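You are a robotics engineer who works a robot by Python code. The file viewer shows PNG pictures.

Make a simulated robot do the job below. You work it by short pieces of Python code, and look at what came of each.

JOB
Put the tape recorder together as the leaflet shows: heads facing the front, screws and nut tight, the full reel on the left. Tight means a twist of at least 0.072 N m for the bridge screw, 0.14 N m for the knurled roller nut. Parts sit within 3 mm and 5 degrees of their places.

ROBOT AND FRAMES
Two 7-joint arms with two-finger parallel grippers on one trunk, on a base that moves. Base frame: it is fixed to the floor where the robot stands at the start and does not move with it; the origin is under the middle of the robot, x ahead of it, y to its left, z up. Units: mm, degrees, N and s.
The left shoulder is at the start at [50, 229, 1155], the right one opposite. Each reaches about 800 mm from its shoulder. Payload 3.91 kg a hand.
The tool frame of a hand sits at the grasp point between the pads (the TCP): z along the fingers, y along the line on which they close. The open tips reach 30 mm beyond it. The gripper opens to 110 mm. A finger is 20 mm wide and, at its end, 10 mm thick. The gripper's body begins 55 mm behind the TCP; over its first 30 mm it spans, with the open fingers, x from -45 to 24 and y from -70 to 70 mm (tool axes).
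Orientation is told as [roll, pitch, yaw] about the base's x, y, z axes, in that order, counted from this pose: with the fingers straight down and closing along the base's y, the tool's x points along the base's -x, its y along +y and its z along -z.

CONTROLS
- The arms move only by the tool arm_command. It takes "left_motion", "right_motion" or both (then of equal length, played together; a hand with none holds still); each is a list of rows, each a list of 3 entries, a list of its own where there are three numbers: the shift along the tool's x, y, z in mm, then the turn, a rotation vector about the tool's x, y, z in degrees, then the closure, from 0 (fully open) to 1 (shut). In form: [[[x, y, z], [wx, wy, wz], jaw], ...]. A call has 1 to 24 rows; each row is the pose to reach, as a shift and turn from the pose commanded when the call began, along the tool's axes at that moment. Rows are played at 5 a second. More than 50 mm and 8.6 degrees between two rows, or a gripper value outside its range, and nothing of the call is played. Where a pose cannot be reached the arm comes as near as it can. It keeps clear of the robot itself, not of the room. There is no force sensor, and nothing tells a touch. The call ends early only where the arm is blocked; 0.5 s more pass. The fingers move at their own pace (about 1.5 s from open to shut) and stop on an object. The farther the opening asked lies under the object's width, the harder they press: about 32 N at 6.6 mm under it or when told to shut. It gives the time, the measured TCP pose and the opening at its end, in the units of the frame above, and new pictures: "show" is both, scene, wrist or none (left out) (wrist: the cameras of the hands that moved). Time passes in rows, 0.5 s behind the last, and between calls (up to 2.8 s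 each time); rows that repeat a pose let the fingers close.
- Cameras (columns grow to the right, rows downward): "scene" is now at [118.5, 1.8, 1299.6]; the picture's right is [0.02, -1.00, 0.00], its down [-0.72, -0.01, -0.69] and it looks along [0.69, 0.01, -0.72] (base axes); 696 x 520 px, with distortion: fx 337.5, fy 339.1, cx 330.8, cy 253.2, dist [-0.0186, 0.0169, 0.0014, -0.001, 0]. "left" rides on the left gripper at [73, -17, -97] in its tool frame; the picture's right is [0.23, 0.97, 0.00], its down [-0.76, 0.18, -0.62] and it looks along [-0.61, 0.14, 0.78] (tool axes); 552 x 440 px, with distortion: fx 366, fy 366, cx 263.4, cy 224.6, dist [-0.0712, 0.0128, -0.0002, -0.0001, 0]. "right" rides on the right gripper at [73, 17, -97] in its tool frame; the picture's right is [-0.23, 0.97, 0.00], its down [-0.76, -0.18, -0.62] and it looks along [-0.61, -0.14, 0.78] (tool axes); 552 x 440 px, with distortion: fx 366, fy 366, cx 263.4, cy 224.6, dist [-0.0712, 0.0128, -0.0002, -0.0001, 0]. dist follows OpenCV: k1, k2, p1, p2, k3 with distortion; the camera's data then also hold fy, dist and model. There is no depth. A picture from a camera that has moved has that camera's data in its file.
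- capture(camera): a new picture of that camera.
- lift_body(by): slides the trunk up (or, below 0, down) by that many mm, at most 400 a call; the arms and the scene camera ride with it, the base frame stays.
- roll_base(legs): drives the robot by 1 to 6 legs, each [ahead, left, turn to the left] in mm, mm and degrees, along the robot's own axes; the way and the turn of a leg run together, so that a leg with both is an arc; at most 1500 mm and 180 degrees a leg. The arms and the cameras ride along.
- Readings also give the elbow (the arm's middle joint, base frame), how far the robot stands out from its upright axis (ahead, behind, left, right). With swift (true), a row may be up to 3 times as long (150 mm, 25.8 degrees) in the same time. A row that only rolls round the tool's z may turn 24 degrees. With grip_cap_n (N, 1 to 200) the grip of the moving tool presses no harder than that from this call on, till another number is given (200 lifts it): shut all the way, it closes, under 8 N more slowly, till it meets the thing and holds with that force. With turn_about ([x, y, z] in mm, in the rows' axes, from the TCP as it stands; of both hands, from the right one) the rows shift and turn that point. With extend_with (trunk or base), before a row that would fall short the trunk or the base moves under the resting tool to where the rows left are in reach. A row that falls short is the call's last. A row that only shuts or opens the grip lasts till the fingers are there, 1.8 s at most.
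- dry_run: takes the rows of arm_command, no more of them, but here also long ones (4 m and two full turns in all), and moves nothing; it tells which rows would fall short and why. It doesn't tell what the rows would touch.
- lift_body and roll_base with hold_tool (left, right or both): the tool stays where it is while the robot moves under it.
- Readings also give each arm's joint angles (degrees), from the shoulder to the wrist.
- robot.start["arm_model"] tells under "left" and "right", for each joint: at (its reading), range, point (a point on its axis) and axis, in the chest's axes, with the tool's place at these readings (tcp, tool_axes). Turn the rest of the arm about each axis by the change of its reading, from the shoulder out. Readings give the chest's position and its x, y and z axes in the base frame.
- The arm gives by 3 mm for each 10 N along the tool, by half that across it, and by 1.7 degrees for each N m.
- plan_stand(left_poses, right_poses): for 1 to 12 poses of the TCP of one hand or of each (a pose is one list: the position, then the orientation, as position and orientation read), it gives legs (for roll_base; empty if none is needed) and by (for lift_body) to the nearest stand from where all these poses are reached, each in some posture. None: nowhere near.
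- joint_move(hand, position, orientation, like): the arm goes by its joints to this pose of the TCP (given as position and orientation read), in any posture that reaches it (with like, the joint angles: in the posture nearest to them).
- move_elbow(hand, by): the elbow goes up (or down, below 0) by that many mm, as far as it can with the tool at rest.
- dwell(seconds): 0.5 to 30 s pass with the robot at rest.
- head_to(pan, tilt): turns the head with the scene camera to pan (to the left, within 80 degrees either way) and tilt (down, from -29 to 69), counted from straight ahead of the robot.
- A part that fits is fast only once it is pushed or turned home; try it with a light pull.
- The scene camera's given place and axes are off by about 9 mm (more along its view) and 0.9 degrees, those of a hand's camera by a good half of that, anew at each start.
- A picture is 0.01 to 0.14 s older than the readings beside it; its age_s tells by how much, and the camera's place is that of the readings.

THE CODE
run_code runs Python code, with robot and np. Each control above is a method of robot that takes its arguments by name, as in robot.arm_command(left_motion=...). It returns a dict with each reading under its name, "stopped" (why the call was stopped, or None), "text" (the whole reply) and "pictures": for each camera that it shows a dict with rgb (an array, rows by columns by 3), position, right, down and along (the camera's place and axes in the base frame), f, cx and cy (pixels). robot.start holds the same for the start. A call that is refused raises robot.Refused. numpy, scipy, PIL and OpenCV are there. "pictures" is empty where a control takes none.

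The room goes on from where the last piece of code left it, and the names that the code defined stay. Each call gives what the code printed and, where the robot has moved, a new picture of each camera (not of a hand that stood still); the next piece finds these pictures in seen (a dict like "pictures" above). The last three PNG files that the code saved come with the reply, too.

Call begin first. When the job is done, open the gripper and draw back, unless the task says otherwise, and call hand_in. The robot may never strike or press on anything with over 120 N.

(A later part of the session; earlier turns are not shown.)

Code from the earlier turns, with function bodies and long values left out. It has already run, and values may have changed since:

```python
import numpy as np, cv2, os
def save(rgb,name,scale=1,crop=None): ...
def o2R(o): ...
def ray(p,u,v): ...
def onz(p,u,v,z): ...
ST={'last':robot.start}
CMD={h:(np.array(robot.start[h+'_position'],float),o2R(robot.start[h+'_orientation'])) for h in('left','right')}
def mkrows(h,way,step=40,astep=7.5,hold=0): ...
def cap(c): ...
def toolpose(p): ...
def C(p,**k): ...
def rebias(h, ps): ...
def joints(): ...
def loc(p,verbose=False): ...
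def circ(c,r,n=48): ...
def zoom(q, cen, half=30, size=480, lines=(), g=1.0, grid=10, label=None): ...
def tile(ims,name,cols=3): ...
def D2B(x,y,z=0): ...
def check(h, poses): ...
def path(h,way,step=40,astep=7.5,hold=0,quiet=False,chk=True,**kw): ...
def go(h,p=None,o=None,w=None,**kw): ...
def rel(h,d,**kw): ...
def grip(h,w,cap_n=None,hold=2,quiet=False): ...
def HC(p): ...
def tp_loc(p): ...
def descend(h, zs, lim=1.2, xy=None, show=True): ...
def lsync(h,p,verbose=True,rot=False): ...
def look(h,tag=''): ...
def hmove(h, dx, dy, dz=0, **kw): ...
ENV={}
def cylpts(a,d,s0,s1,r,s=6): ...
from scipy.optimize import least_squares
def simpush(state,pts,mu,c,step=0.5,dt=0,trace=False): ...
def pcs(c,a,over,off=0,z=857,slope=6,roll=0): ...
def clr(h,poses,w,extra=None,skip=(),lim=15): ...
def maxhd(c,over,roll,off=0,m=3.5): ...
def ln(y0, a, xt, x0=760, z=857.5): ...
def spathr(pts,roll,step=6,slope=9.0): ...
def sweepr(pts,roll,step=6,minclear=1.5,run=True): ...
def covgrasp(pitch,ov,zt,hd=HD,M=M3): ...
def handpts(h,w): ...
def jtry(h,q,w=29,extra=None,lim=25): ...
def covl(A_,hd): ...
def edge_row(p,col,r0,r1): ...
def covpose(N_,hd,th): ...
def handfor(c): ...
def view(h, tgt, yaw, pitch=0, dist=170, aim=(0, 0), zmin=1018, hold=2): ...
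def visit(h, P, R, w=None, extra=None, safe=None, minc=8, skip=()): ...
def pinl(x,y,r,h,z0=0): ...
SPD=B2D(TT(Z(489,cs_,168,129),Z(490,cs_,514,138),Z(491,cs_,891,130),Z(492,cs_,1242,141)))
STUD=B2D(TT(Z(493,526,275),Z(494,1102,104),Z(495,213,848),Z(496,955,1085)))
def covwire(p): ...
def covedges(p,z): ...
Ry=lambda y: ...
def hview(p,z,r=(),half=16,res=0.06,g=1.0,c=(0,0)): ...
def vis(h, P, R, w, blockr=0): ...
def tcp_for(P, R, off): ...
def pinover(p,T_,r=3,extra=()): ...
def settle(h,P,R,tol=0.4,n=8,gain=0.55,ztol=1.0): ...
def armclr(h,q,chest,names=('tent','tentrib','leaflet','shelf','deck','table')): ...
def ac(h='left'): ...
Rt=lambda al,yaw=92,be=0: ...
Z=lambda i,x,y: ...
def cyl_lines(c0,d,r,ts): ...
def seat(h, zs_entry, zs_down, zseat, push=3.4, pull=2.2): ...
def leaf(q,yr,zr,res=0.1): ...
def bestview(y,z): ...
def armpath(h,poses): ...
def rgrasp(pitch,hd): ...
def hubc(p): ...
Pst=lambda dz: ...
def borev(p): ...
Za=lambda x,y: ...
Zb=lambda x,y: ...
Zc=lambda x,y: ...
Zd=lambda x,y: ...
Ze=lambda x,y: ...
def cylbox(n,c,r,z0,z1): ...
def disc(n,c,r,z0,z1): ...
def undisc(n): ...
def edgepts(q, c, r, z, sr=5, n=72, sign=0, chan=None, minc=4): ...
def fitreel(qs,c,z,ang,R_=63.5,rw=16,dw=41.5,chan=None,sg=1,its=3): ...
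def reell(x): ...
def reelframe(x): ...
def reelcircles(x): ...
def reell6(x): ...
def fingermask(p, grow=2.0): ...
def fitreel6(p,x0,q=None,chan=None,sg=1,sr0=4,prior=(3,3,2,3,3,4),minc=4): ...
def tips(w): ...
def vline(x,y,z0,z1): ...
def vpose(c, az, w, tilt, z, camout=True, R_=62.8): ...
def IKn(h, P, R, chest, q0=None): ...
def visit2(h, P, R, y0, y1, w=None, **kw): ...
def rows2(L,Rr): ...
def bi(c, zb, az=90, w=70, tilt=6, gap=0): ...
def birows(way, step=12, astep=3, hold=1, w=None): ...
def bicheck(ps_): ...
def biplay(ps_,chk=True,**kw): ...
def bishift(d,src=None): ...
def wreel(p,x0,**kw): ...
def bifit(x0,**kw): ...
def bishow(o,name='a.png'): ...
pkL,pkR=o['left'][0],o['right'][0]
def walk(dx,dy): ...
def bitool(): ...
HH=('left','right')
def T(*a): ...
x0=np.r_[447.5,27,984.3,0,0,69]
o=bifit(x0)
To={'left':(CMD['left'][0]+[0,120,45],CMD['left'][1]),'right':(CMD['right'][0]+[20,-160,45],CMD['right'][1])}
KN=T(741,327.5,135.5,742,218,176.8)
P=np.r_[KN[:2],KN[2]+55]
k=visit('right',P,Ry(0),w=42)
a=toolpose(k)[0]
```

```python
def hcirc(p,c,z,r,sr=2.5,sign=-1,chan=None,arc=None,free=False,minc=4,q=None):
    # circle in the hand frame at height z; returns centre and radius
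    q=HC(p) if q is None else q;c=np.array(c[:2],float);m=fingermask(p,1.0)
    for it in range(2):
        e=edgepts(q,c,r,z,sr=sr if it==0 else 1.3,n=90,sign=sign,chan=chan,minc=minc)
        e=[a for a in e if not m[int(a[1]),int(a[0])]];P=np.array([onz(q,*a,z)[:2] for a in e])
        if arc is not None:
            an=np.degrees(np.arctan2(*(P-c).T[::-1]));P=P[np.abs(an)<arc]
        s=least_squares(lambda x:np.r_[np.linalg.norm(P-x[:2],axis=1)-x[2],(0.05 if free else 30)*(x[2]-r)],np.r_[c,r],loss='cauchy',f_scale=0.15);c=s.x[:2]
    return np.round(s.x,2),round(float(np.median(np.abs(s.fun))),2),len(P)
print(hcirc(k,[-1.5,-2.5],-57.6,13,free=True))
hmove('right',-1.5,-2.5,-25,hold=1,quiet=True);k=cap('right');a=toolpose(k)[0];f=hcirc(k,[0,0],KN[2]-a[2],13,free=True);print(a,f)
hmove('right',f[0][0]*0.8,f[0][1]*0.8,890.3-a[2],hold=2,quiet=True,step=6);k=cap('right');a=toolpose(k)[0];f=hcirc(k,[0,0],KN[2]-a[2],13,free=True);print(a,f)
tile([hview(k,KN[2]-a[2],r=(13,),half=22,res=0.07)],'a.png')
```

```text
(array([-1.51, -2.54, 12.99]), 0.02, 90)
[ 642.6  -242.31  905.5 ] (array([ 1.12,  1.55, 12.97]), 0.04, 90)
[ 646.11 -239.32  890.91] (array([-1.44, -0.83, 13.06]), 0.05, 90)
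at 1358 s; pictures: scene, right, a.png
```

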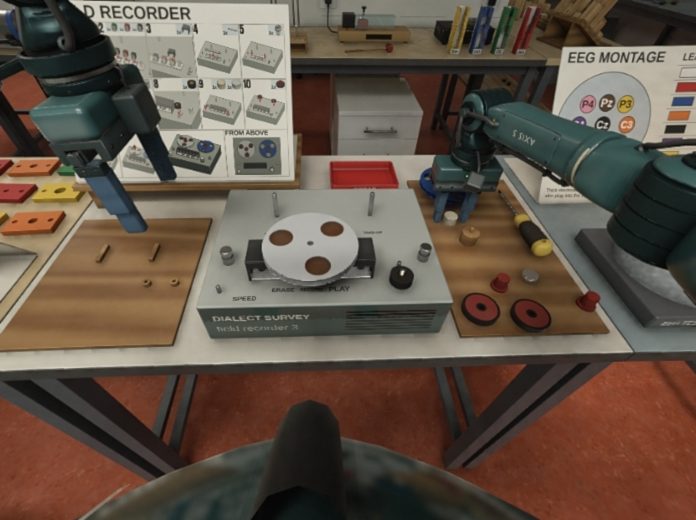

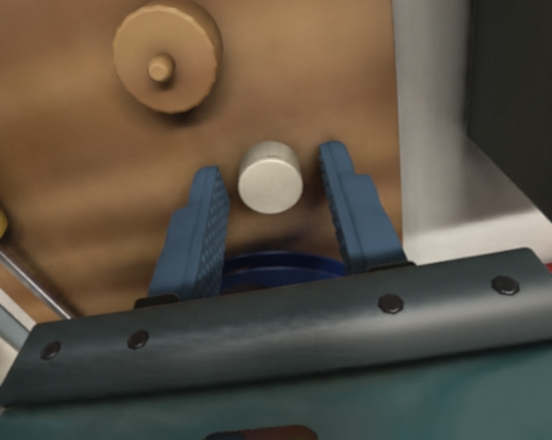

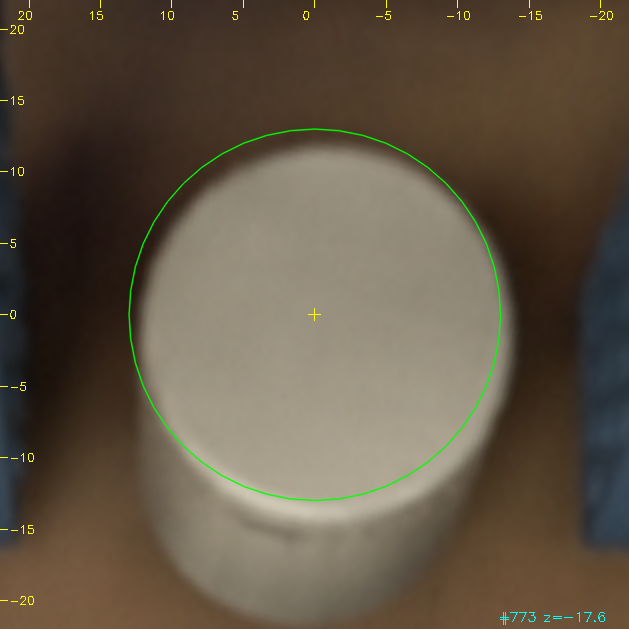

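```python
hmove('right',-0.7,-0.4,-0.5,hold=1,quiet=True,chk=False)
grip('right',0,25,hold=3);k=cap('right');a=toolpose(k)[0];zt=KN[2]-a[2];print(zt,hcirc(k,[0,0],zt,13,free=True))
rel('right',[0,0,8],hold=1,quiet=True,step=4);k1=cap('right');print(hcirc(k1,[0,0],zt,13,free=True))
rel('right',[-10,0,130],hold=1,quiet=True);k2=cap('right');f=hcirc(k2,[0,0],zt,13,free=True);print(f,k2['open']);ENV.pop('knob')
tile([hview(k,zt,r=(13,),half=22,res=0.08),hview(k2,zt,r=(13,),half=22,res=0.08)],'a.png')
Sb=D2B(*SPD);print(Sb)
for yaw in (0,30,-30,-60,-90,-150,-180):
    P=Sb+[0,0,19];q_,e=IKn('right',P,Ry(yaw),np.array(ST['last']['chest position']));print(yaw,np.round(q_),vis('right',P+[0,0,17],Ry(yaw),25,13),vis('right',P,Ry(yaw),25,13),clr('right',[(P,Ry(yaw),0)],34,skip=['speed','deck']))
```

```text
right pos [ 644.8 -239.7  890.3] ori [-0.1  0.   0.2] open 24.7 err [1.3  2.28 2.68] t 1360.1 stopped None
-16.460013067752243 (array([-0.18, -0.24, 13.12]), 0.04, 53)
(array([-0.2 , -0.28, 13.14]), 0.04, 53)
(array([-0.3 , -0.34, 13.18]), 0.11, 54) 24.7
[405.31 148.6  946.47]
0 [ 95. -10. -95.  76. -84.  86. -95.] ['SPEED3', 'ERASE3', 'RECORD3'] ['SPEED2', 'ERASE3', 'RECORD2'] (5.8, ('finger', 'bridge'))
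30 [  95.  -10.  -95.   76.  -84.   86. -125.] ['SUPPLY3', 'SPEED3', 'ERASE3'] ['SPEED3', 'ERASE3'] (5.1, ('finger', 'bridge'))
-30 [ 95. -10. -95.  76. -84.  86. -65.] ['RECORD3', 'PLAY3'] ['RECORD3', 'PLAY2'] (15, None)
-60 [ 95. -10. -95.  76. -84.  86. -35.] ['SUPPLY1'] [] (12.6, ('finger', 'pinL'))
-90 [ 95. -10. -95.  76. -84.  86.  -5.] ['SUPPLY3'] ['SUPPLY3', 'SPEED2'] (13.2, ('finger', 'pinL'))
-150 [ 95. -10. -95.  76. -84.  86.  55.] [] [] (5.1, ('finger', 'bridge'))
-180 [ 95. -10. -95.  76. -84.  86.  85.] ['SPEED1'] [] (5.8, ('finger', 'bridge'))
at 1362 s; pictures: scene, right, a.png
```

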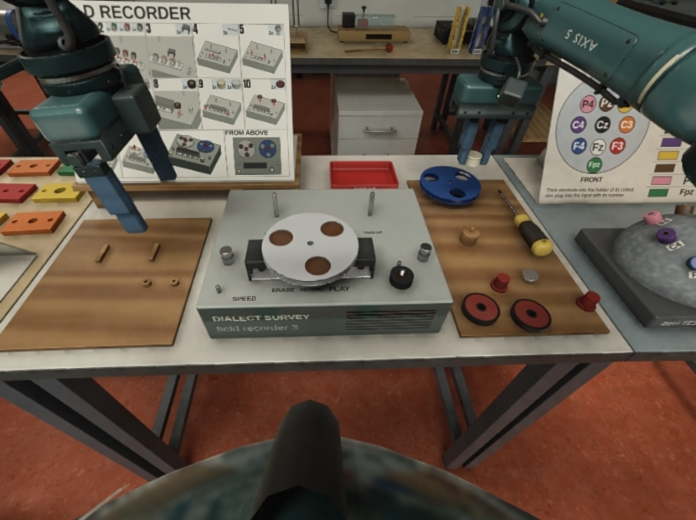

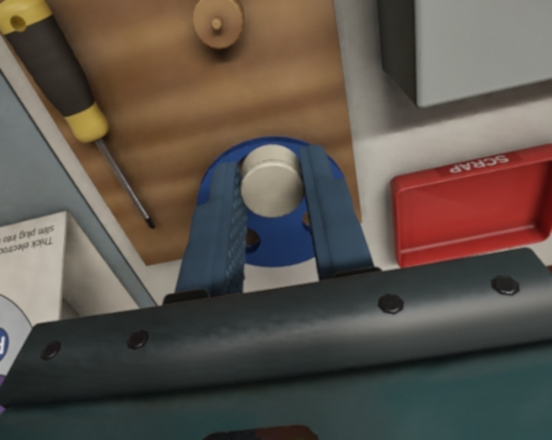

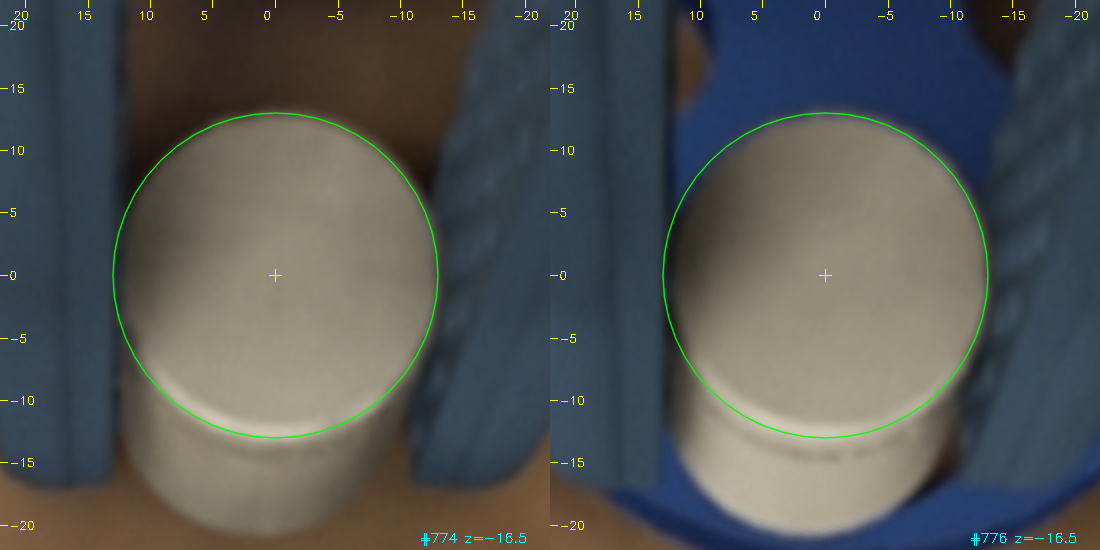

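```python
rebias('right',[k1,k2])
PLv,RLv=np.array([425,305,1000.]),o2R([0,-15,-90])
ps_=mkrows('left',[(PLv,RLv,None)]);print(clr('left',ps_,88),armpath('left',ps_))
knob={'knob':cylpts([0,0,0],[0,0,1],16,33,13,4)}
P=Sb+[0,0,70];print(check('right',mkrows('right',[([450,0,1040],Ry(0),None),(P,Ry(0),None),(Sb+[0,0,19],Ry(0),None)])))
```

```text
rebias [1.55 1.62 2.24] [-0.03 -0.05  0.11]
(15, None) (83, 'fore', 'tent', 3)
(False, 'right hand would fall short: row 13, 14 (row 13: the arm would meet the other arm; short by 13.0 mm and 0.0 degrees; the last pose is in reach with the trunk moved by -50.0 mm; with extend_with the robot looks for a place from which the rows are in reach)')
at 1362 s; pictures: scene
```

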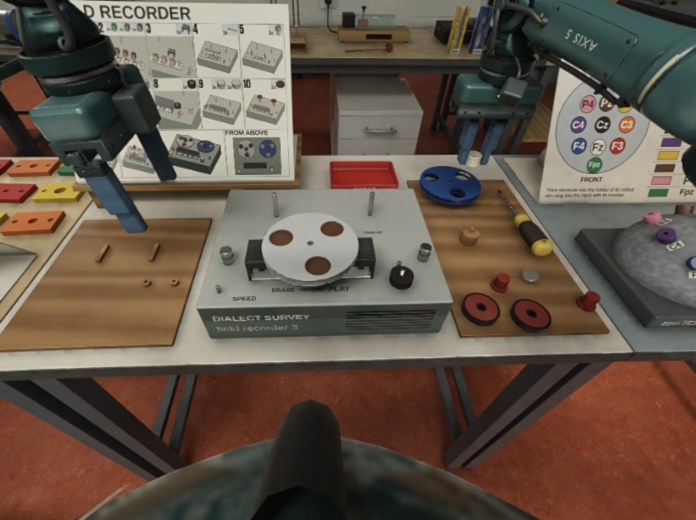

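```python
go('left',PLv,RLv,w=100,hold=1);ac()
way=[([450,0,1040],Ry(0),None),(Sb+[0,0,80],Ry(0),None)]
ok,t=check('right',mkrows('right',way+[(Sb+[0,0,19],Ry(0),None)]));print(t)
c_=clr('right',mkrows('right',way,step=10),25,knob);print(c_)
if ok and c_[0]>8:
    path('right',way,hold=2);joints();k,a=look('right');p=cap('left')
    save(zoom(loc(p),Sb,half=90,size=700,g=0.7,lines=[circ(Sb,3),circ(Sb-[0,0,13.5],3)]),'a.png')
```

```text
left pos [425.6 302.8 998.7] ori [ -0.2 -15.  -90.2] open 99.9 err [ 0.6 -2.2 -1.3] t 1363.4 stopped None
arm (82, 'fore', 'tent') elbow [176.0, 522.5, 1194.6] j [113.7, 69.1, -112.8, 109.2, -70.2, 77.8, 126.3]
every row is in reach
(13.9, ('knob', 'full4'))
right pos [ 409.7  147.6 1025.5] ori [0.  0.  0.2] open 24.7 err [ 4.39 -1.   -0.97] t 1366.4 stopped None
left [113.8, 69.0, -112.7, 109.2, -70.2, 78.0, 126.5] elbow [176.0, 522.5, 1194.6]
right [97.5, -9.6, -86.5, 73.8, -83.5, 94.2, -96.2] elbow [360.0, -146.9, 1192.2]
chest [8.7, 9.5, 1150.6]
 cmd [ 405.31  148.6  1026.47] at [ 409.78  147.65 1026.27] deck [-32.42 121.96] err [ 4.47 -0.95 -0.2 ] ori [ 0.02 -0.04  0.1 ] w 4 open 24.7
at 1366 s; pictures: scene, right, left, a.png
```

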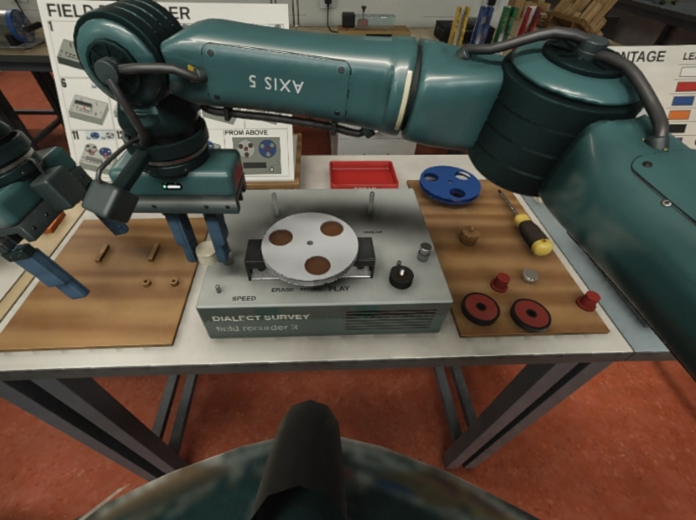

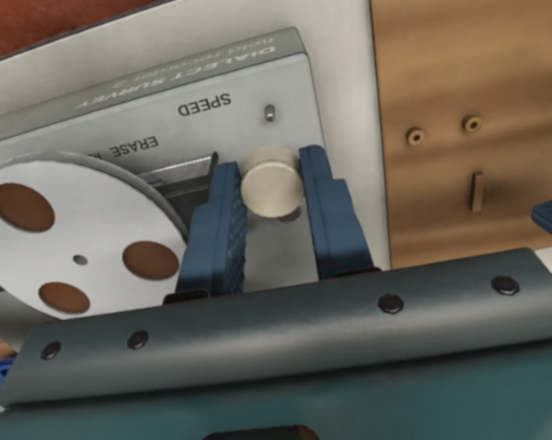

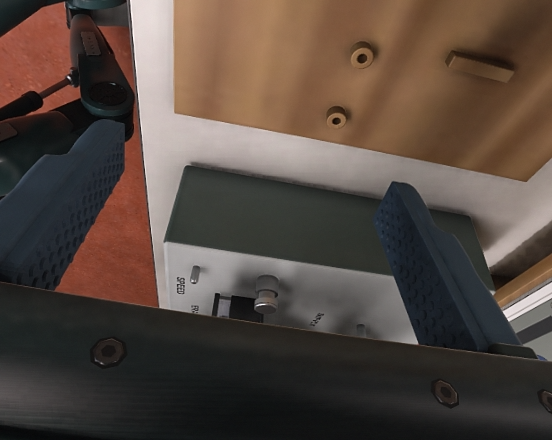

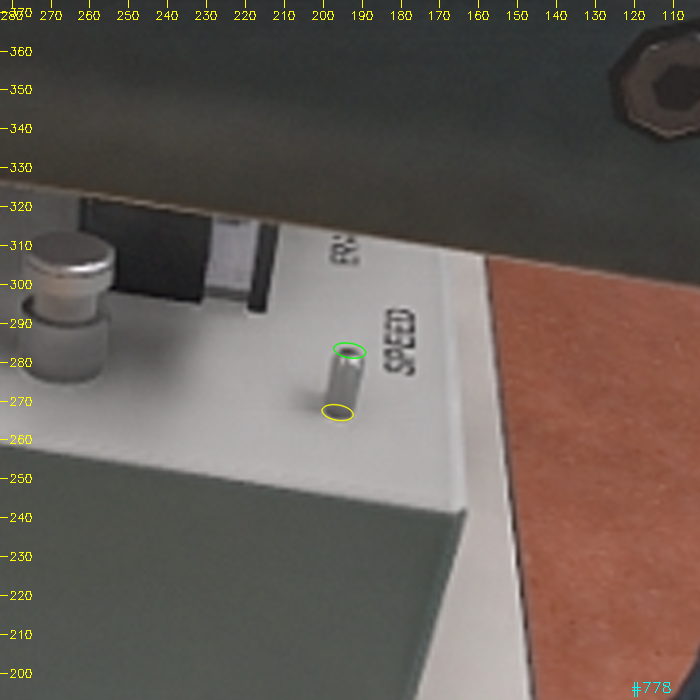

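```python
lsync('right',k)
PLv,RLv=np.array([418,265,975.]),o2R([0,-38,-90])
ps_=mkrows('left',[(PLv,RLv,None)]);ca=armpath('left',ps_);print(clr('left',ps_,100),ca)
if ca[0]>35: go('left',PLv,RLv,hold=1);ac()
off=[-0.45,-0.3];Pt=tcp_for(Sb,Ry(0),off)
go('right',np.r_[Pt[:2],995],Ry(0),hold=1,quiet=True,step=15)
k=settle('right',np.r_[Pt[:2],983.5],Ry(0),tol=0.4) if False else None
go('right',np.r_[Pt[:2],983.5],hold=1,quiet=True,step=6);k=settle('right',np.r_[Pt[:2],983.5],Ry(0),tol=0.4)
p=cap('left');a=tp_loc(k)[0];kc=a+[off[0],off[1],0]
tile([zoom(loc(p),Sb+[0,0,5],half=45,size=720,g=0.7,lines=[circ(Sb,3),circ(Sb-[0,0,13.5],3),circ(kc+[0,0,-16.3],13),circ(kc+[0,0,-32.2],13)]),pinover(k,SPD)],'a.png',2)
```

```text
loc tool [ 409.78  147.65 1026.27] [ 0.02 -0.04  0.1 ] words 4 err [ 4.47 -0.95 -0.2 ] [ 0.02 -0.04  0.1 ]
(15, None) (51, 'fore', 'tent', 3)
left pos [418.2 264.8 974.5] ori [ -0.2 -38.2 -89.7] open 99.9 err [ 0.2 -0.2 -0.5] t 1367.5 stopped None
arm (51, 'fore', 'tent') elbow [159.3, 530.5, 1166.5] j [103.0, 73.7, -110.1, 108.6, -54.0, 62.8, 113.1]
settle 4 err [-0.35  0.14  0.  ] words 4
at 1372 s; pictures: scene, right, left, a.png
```

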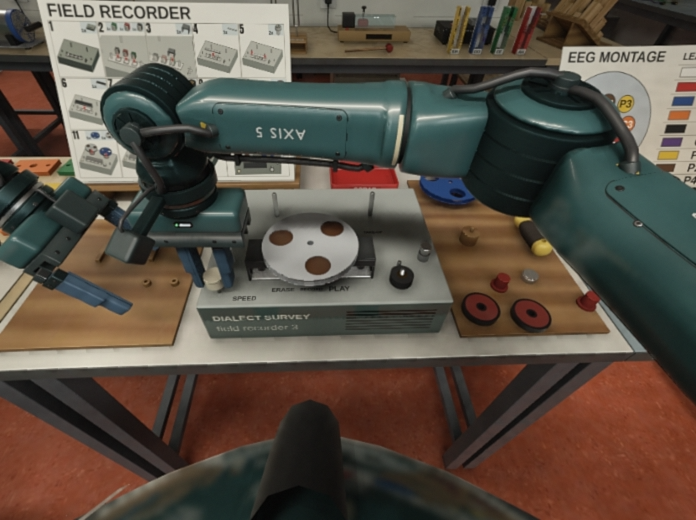

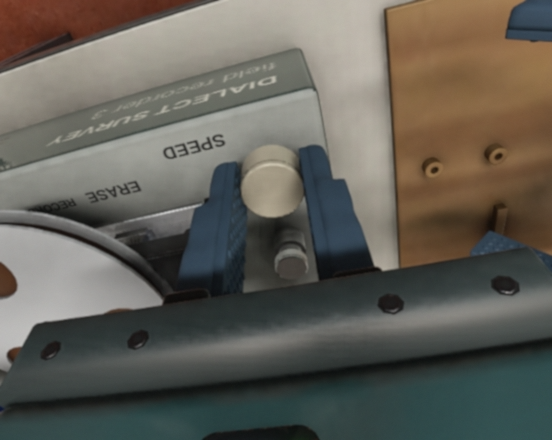

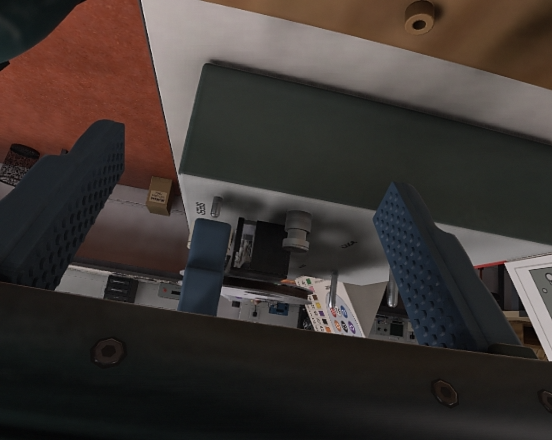

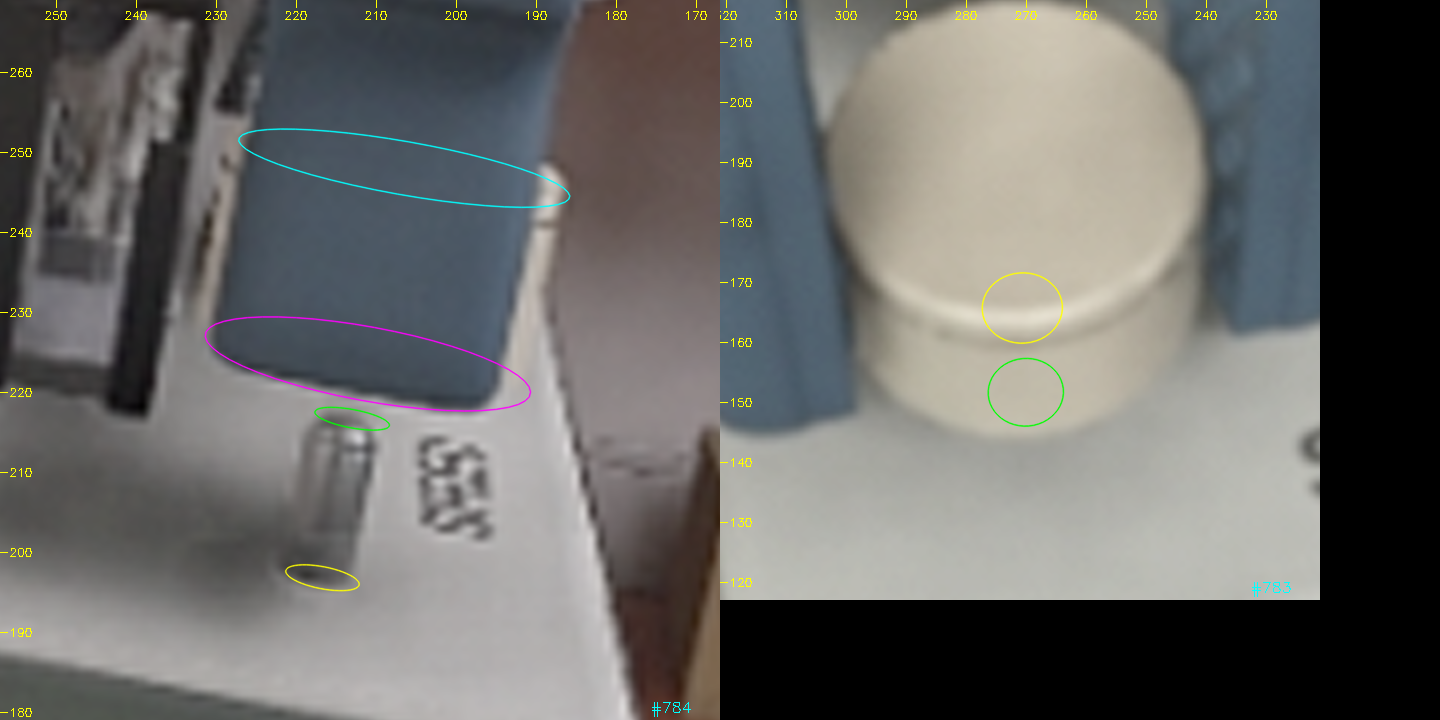

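```python
ps_=seat('right',[980,978,976.5,975],[972,969.5,968,966.5,965.5,964.5,963.5,962.5,961.5,960.5],966,push=3.8,pull=2.4)
p=cap('left');k=ps_[-1];print(hcirc(k,[0,0],-16.5,13,free=True))
tile([zoom(loc(p),Sb+[0,0,0],half=45,size=720,g=0.7,lines=[circ(Sb-[0,0,13.5],13)]),pinover(k,SPD)],'a.png',2)
```

```text
z cmd 980.0 at [406.47 148.99 980.52] err [0.7  0.1  0.52] ori [ 0.01 -0.    0.09] w 4 open 24.7
 z cmd 978.0 at [405.83 149.15 977.8 ] err [ 0.07  0.25 -0.2 ] ori [-0.01 -0.01  0.12] w 4 open 24.7
 z cmd 976.5 at [405.61 148.28 976.35] err [-0.15 -0.61 -0.15] ori [-0.01 -0.07  0.12] w 4 open 24.7
 z cmd 975.0 at [405.78 148.84 974.52] err [ 0.02 -0.06 -0.48] ori [-0.14 -0.04  0.09] w 4 open 24.7
 z cmd 972.0 at [405.73 148.75 972.03] err [-0.03 -0.15  0.03] ori [-0.07 -0.01  0.14] w 4 open 24.7
 z cmd 969.5 at [405.76 148.71 969.73] err [ 0.   -0.19  0.23] ori [-0.12 -0.06  0.13] w 4 open 24.7
 z cmd 968.0 at [405.91 148.59 967.44] err [ 0.15 -0.31 -0.56] ori [-0.06 -0.03  0.1 ] w 4 open 24.7
 z cmd 966.5 at [405.97 148.59 966.34] err [ 0.21 -0.31 -0.16] ori [-0.09  0.    0.05] w 4 open 24.7
 z cmd 965.5 at [405.95 148.59 964.84] err [ 0.19 -0.3  -0.66] ori [-0.04  0.03  0.13] w 3 open 24.7
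 z cmd 964.5 at [405.7  148.8  964.98] err [-0.06 -0.09  0.48] ori [-0.02 -0.04  0.12] w 3 open 24.7
 z cmd 963.5 at [405.71 148.82 964.98] err [-0.05 -0.08  1.48] ori [-0.03 -0.04  0.13] w 3 open 24.7
 z cmd 962.5 at [405.71 148.81 964.97] err [-0.05 -0.09  2.47] ori [-0.02 -0.05  0.13] w 3 open 24.7
 z cmd 961.5 at [405.71 148.81 964.96] err [-0.05 -0.09  3.46] ori [-0.02 -0.05  0.13] w 3 open 24.7
 z cmd 960.5 at [405.7  148.81 964.96] err [-0.06 -0.09  4.46] ori [-0.02 -0.06  0.12] w 3 open 24.7
 held up
stops at 964.96 expected 966
 z cmd 966.0 at [405.76 148.88 964.96] err [ 0.   -0.02 -1.  ] ori [-0.14  0.04  0.12] w 3 open 24.7
 z cmd 967.4 at [405.77 148.85 964.96] err [ 0.01 -0.05 -2.41] ori [-0.11  0.04  0.13] w 3 open 24.7
 z cmd 965.0 at [405.62 148.97 965.18] err [-0.14  0.07  0.22] ori [-0.14 -0.01  0.11] w 3 open 24.7
(array([-0.14, -0.27, 13.14]), 0.06, 53)
at 1381 s; pictures: scene, right, a.png
```

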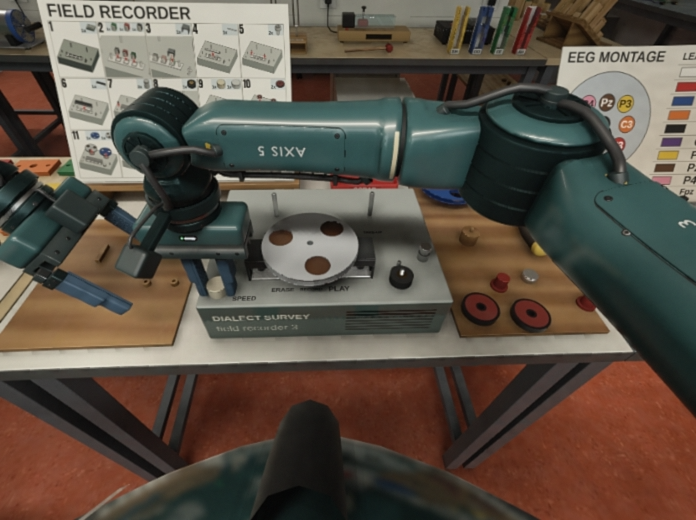

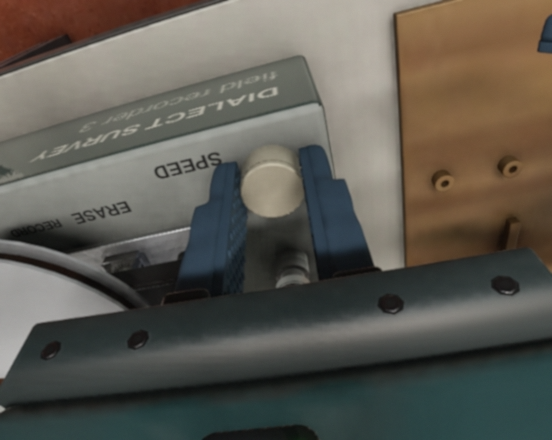

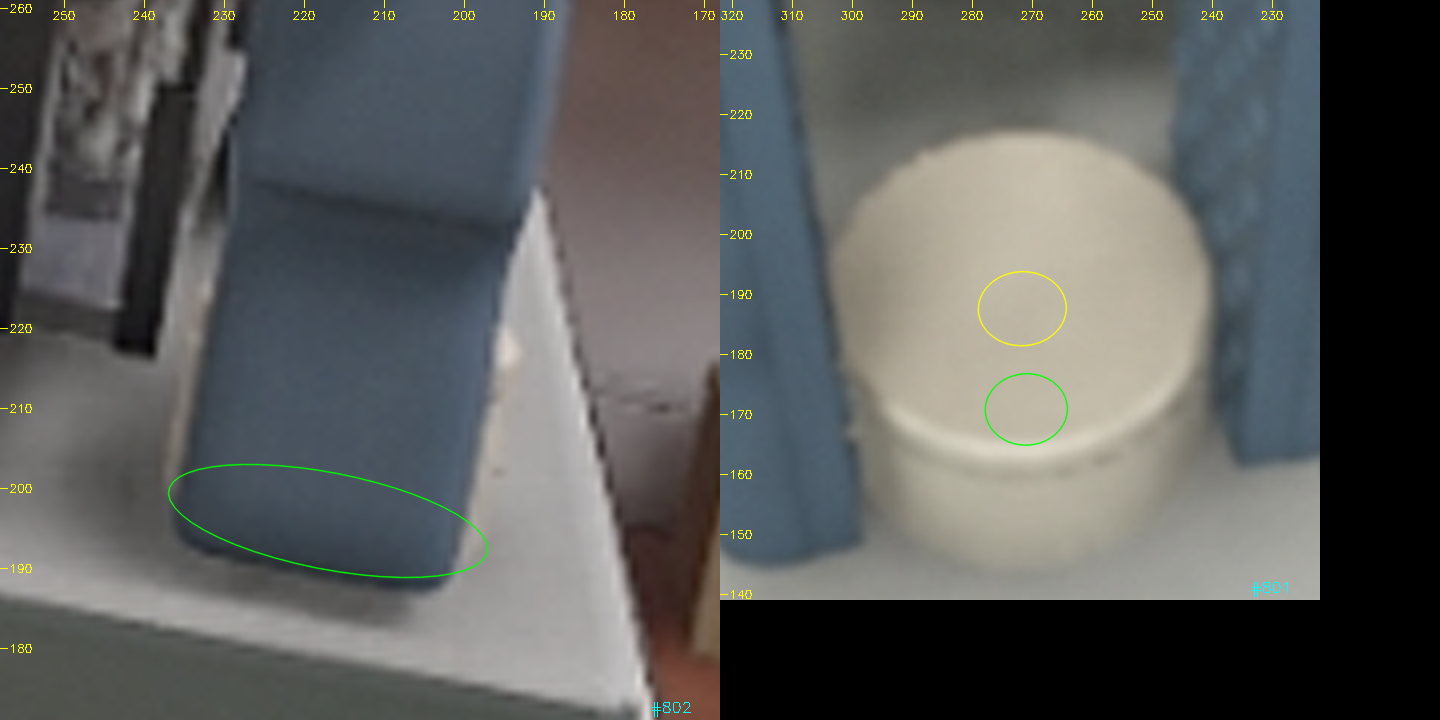

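```python
grip('right',33,hold=2,quiet=True)
rel('right',[0,0,30],hold=1,quiet=True,step=10,chk=False);p=cap('left');k=cap('right')
tile([zoom(loc(p),Sb,half=45,size=600,g=0.7,lines=[circ(Sb-[0,0,13.5],13),circ(Sb+[0,0,2.5],13)]),pinover(k,SPD,13)],'a.png',2)
cylbox('speed',Sb,13.2,933,949.5)
rel('right',[0,0,50],quiet=True)
go('right',[450,-250,1045],hold=0,quiet=True)
k=visit('right',np.array([497,-342,935.]),Ry(-20),w=40,safe=1000);a=toolpose(k)[0];print(a)
go('left',[430,230,1070],o2R([0,0,-90]),hold=1);ac()
tile([hview(k,870-a[2],r=(10.5,),half=22,res=0.07)],'b.png')
```

```text
[ 496.83 -342.67  934.75]
left pos [ 430.7  228.8 1068.8] ori [  0.    0.1 -90.2] open 99.9 err [ 0.7 -1.2 -1.2] t 1389.6 stopped None
arm (146, 'elbow', 'tent') elbow [244.0, 463.4, 1264.3] j [121.3, 50.0, -109.8, 109.2, -70.0, 88.4, 145.3]
at 1390 s; pictures: scene, right, left, a.png, b.png
```

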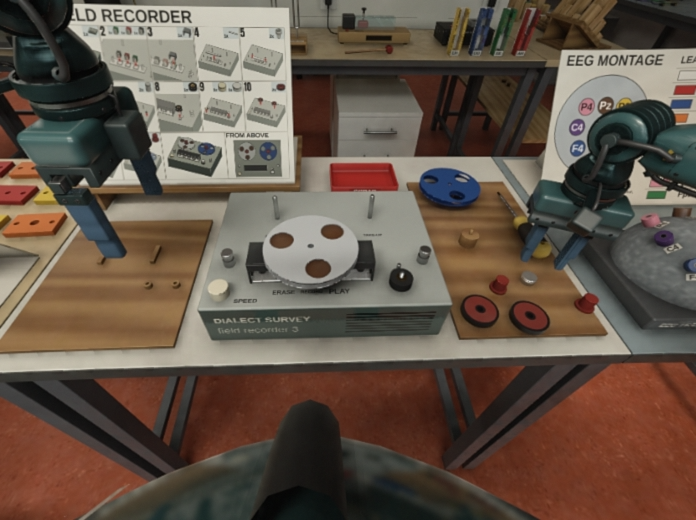

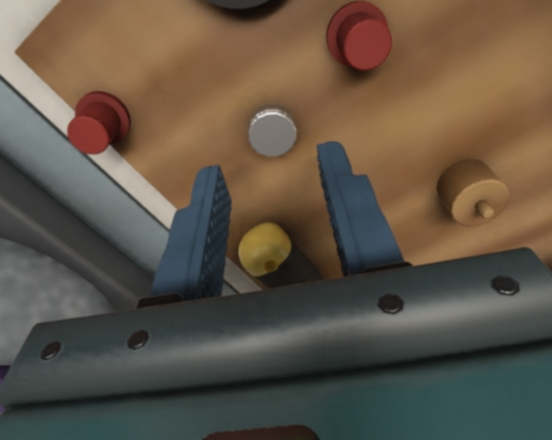

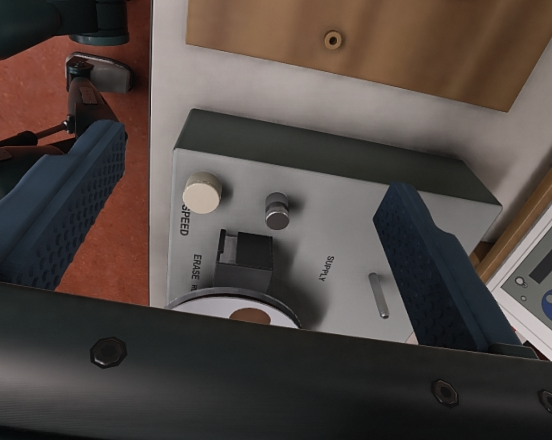

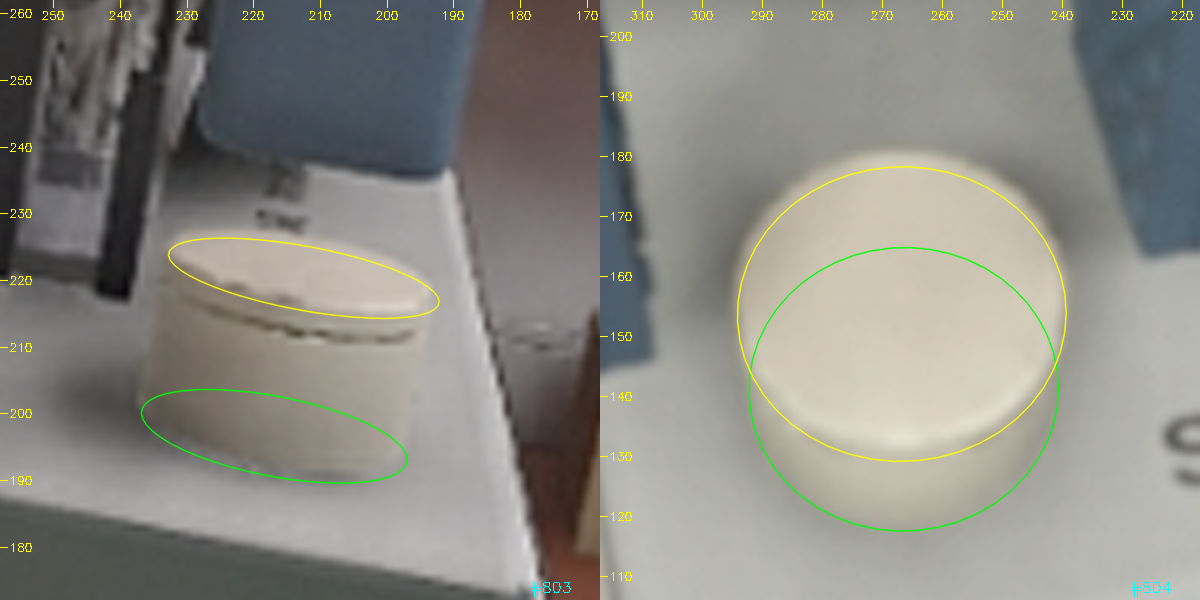

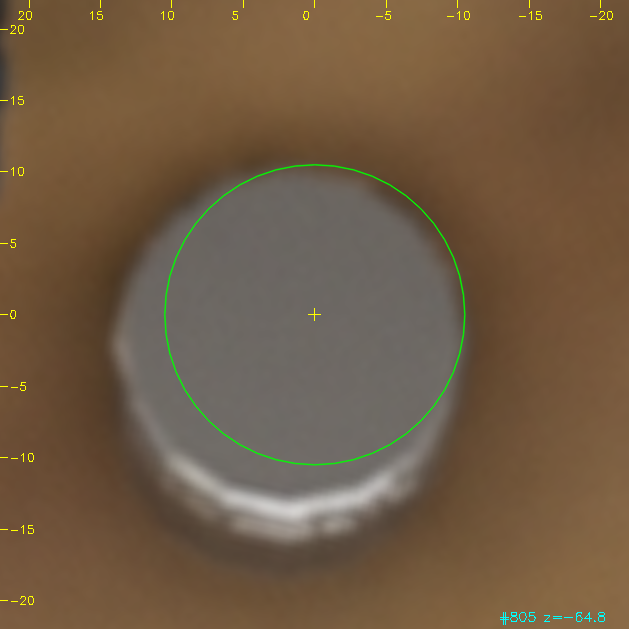

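```python
ka=k
kb=visit('right',np.array([497,-341,915.]),Ry(-110),w=40)
kc=visit('right',np.array([497,-341,915.]),Ry(-200),w=40)
def wcirc(ps,c,r,z,chan=None,sign=-1,sr=3,minc=3):
    x=np.array([c[0],c[1],z,r],float)
    for it in range(3):
        O=[];D_=[];I=[]
        for i,p in enumerate(ps):
            q=loc(p) if p.get('nw') else C(p);m=fingermask(p,1)
            for a in edgepts(q,x[:2],x[3],x[2],sr=sr if it==0 else 1.6,sign=sign,chan=chan,minc=minc):
                if m[int(a[1]),int(a[0])]: continue
                o_,d_=ray(q,*a);P=o_+d_*(x[2]-o_[2])/d_[2]
                if (P[:2]-x[:2])@d_[:2]/np.linalg.norm(d_[:2])<-0.15*x[3]: continue   # far half only: a clean silhouette
                O.append(o_);D_.append(d_);I.append(i)
        O=np.array(O);D_=np.array(D_)
        s=least_squares(lambda x_:np.r_[np.linalg.norm((O+D_*((x_[2]-O[:,2])/D_[:,2])[:,None])[:,:2]-x_[:2],axis=1)-x_[3]],x,loss='cauchy',f_scale=0.3);x=s.x
    return np.round(x,2),round(float(np.median(np.abs(s.fun))),2),len(O)
f=wcirc([ka,kb,kc],[496,-340.5],12,870,chan=(-1,0,1));print(f);NT=f[0]
tile([zoom(C(k),NT[:3],half=40,size=440,lines=[circ(NT[:3],NT[3]),circ([NT[0],NT[1],857.5],NT[3])]) for k in (ka,kb,kc)],'a.png')
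```

```text
(array([ 496.36, -340.64,  868.51,   12.33]), 0.2, 129)
at 1394 s; pictures: scene, right, a.png
```

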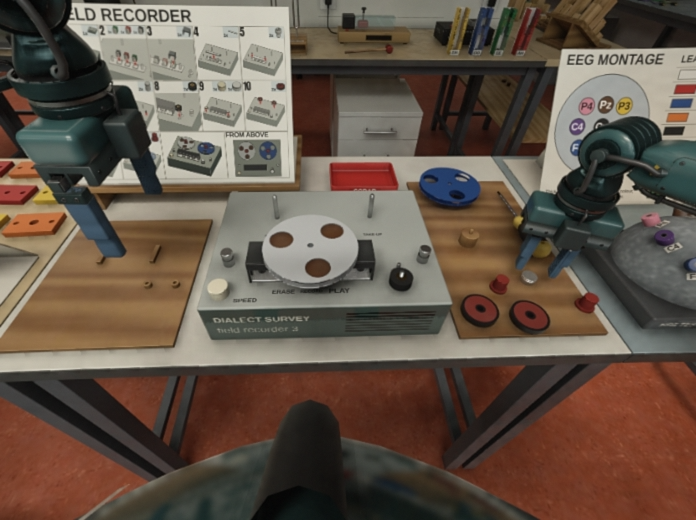

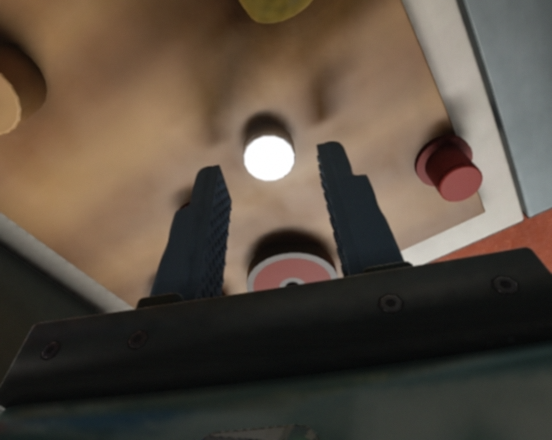

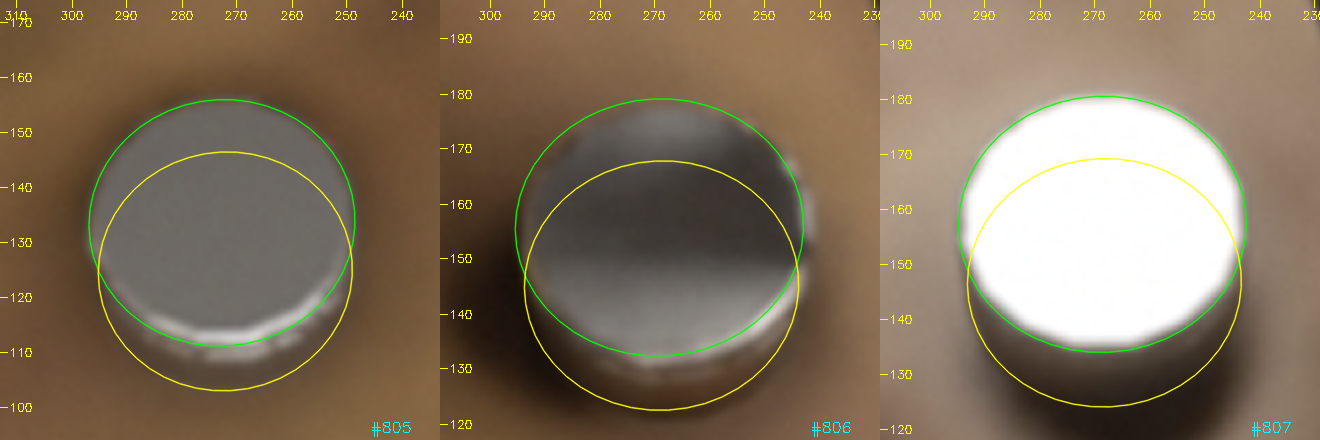

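```python
k=kc;a=toolpose(k)[0];ZN=869.0
f=hcirc(k,[0,0],ZN-a[2],12,free=True);print(a,f)
hmove('right',f[0][0],f[0][1],892.8-a[2],hold=2,quiet=True,step=8);ks=[]
for i in range(4):
    k=cap('right');a=toolpose(k)[0];f=hcirc(k,[0,0],ZN-a[2],12,free=True);print(a,f)
    if np.hypot(*f[0][:2])<0.5 and abs(a[2]-892.8)<0.8: break
    hmove('right',0.6*f[0][0],0.6*f[0][1],0.5*(892.8-a[2]),hold=1,quiet=True,chk=False)
grip('right',0,25,hold=3);k=cap('right');a=toolpose(k)[0];zt=ZN-a[2];print(zt,hcirc(k,[0,0],zt,12,free=True))
rel('right',[0,0,8],hold=1,quiet=True,step=4);k1=cap('right');print(hcirc(k1,[0,0],zt,12,free=True))
rel('right',[0,0,130],hold=1,quiet=True);k2=cap('right');f=hcirc(k2,[0,0],zt,12,free=True);print(f,k2['open']);ENV.pop('nut')
tile([hview(k,zt,r=(12,),half=22,res=0.08),hview(k2,zt,r=(12,),half=22,res=0.08)],'a.png')
Tb=D2B(*STUD);print(Tb)
for yaw in range(60,-280,-30):
    P=Tb+[0,0,35];q_,e=IKn('right',P,Ry(yaw),np.array(ST['last']['chest position']));print(yaw,np.round(q_[6]),vis('right',P,Ry(yaw),24,12),clr('right',[(Tb+[0,0,25.5],Ry(yaw),0)],32,skip=['stud','deck']))
```

```text
[ 496.74 -342.35  914.87] (array([ 0.86, -1.38, 11.91]), 0.08, 90)
[ 496.07 -338.96  893.46] (array([ 0.6 ,  0.76, 11.97]), 0.07, 90)
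[ 496.04 -339.7   892.02] (array([-0.64,  0.57, 11.89]), 0.02, 90)
[ 496.66 -339.8   891.6 ] (array([ 0.47, -0.12, 11.93]), 0.07, 90)
[ 496.55 -339.28  893.4 ] (array([ 0.78, -0.  , 11.94]), 0.06, 90)
right pos [ 495.1 -340.3  893.2] ori [ -0.2  -0.1 160. ] open 23.7 err [-0.63 -0.46 -0.08] t 1398.9 stopped None
-24.03261318226737 (array([-0.07, -0.37, 11.98]), 0.07, 56)
(array([-0.08, -0.35, 11.97]), 0.05, 57)
(array([-0.06, -0.26, 12.01]), 0.07, 56) 23.7
[421.98 -96.5  962.11]
60 -166.0 ['ERASE3', 'RECORD2'] (2.0, ('finger', 'capstan'))
30 -136.0 ['TAKEUP1', 'ERASE1', 'RECORD3', 'PLAY3'] (6.7, ('finger', 'capstan'))
0 -106.0 ['RECORD2', 'PLAY3'] (9.2, ('finger', 'bridge'))
-30 -76.0 ['TAKEUP3'] (5.8, ('finger', 'capstan'))
-60 -46.0 ['TAKEUP3'] (2.0, ('finger', 'capstan'))
-90 -16.0 ['TAKEUP2'] (2.0, ('finger', 'capstan'))
-120 14.0 [] (2.0, ('finger', 'capstan'))
-150 44.0 [] (6.7, ('finger', 'capstan'))
-180 74.0 [] (9.2, ('finger', 'bridge'))
-210 104.0 ['TAKEUP1', 'SPEED2'] (5.8, ('finger', 'capstan'))
-240 134.0 ['SUPPLY3', 'TAKEUP3'] (2.0, ('finger', 'capstan'))
-270 164.0 ['TAKEUP3'] (2.0, ('finger', 'capstan'))
at 1401 s; pictures: scene, right, a.png
```

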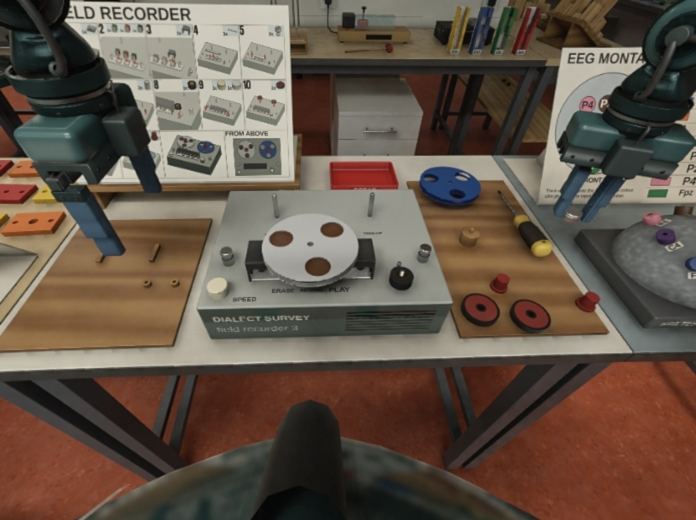

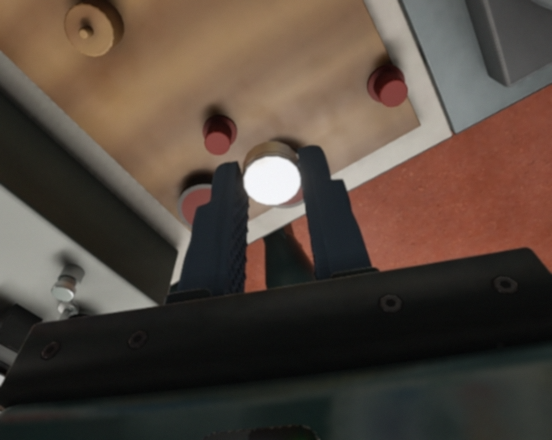

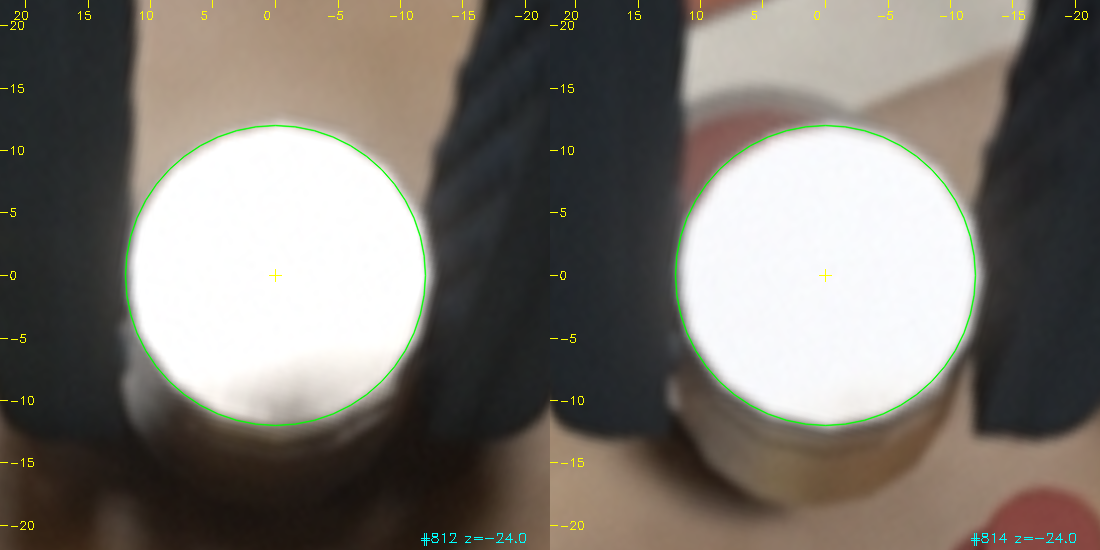

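```python
nut={'nut':cylpts([0,0,0],[0,0,1],24,35.5,12.3,4)}
k=visit('right',Tb+[0,0,62],Ry(30),extra=nut,safe=1024);lsync('right',k)
offn=[-0.05,-0.3];Pt=tcp_for(Tb,Ry(30),offn)
go('right',np.r_[Pt[:2],1001],Ry(30),hold=1,quiet=True,step=8);k=settle('right',np.r_[Pt[:2],1001],Ry(30),tol=0.4,ztol=0.6)
print(hcirc(k,[0,0],-24,12,free=True))
ps_=descend('right',[998.5,997,995.5,994,992.5,991,989.5],lim=1.5)
tile([pinover(k,STUD),pinover(ps_[-1],STUD)],'a.png',2)
```

```text
loc tool [ 421.07  -95.89 1024.81] [-0.21 -0.05 29.96] words 1 err [-0.91  0.61  0.7 ] [-0.15 -0.15 -0.04]
settle 6 err [ 0.1  -0.24  0.31] words 2
(array([-0.23, -0.16, 12.51]), 0.11, 39)
 z cmd 998.5 at [422.14 -96.43 997.8 ] err [ 0.27 -0.21 -0.7 ] ori [-0.1  -0.11 29.82] w 1 open 23.7
 z cmd 997.0 at [422.15 -95.35 996.43] err [ 0.28  0.87 -0.57] ori [-0.13 -0.12 29.76] w 1 open 23.7
 z cmd 995.5 at [422.19 -95.47 995.21] err [ 0.31  0.75 -0.29] ori [-0.12 -0.14 29.86] w 1 open 23.7
 z cmd 994.0 at [422.04 -95.64 993.29] err [ 0.16  0.58 -0.71] ori [-0.31 -0.33 29.73] w 1 open 23.7
 z cmd 992.5 at [422.79 -95.21 991.85] err [ 0.91  1.01 -0.65] ori [-0.2  -0.23 29.74] w 1 open 23.7
 z cmd 991.0 at [422.72 -95.24 991.83] err [0.84 0.98 0.83] ori [-0.21 -0.32 29.74] w 1 open 23.7
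 z cmd 989.5 at [422.78 -95.08 991.76] err [0.91 1.13 2.26] ori [-0.3  -0.39 29.78] w 1 open 23.7
 held up
at 1416 s; pictures: scene, right, a.png
```

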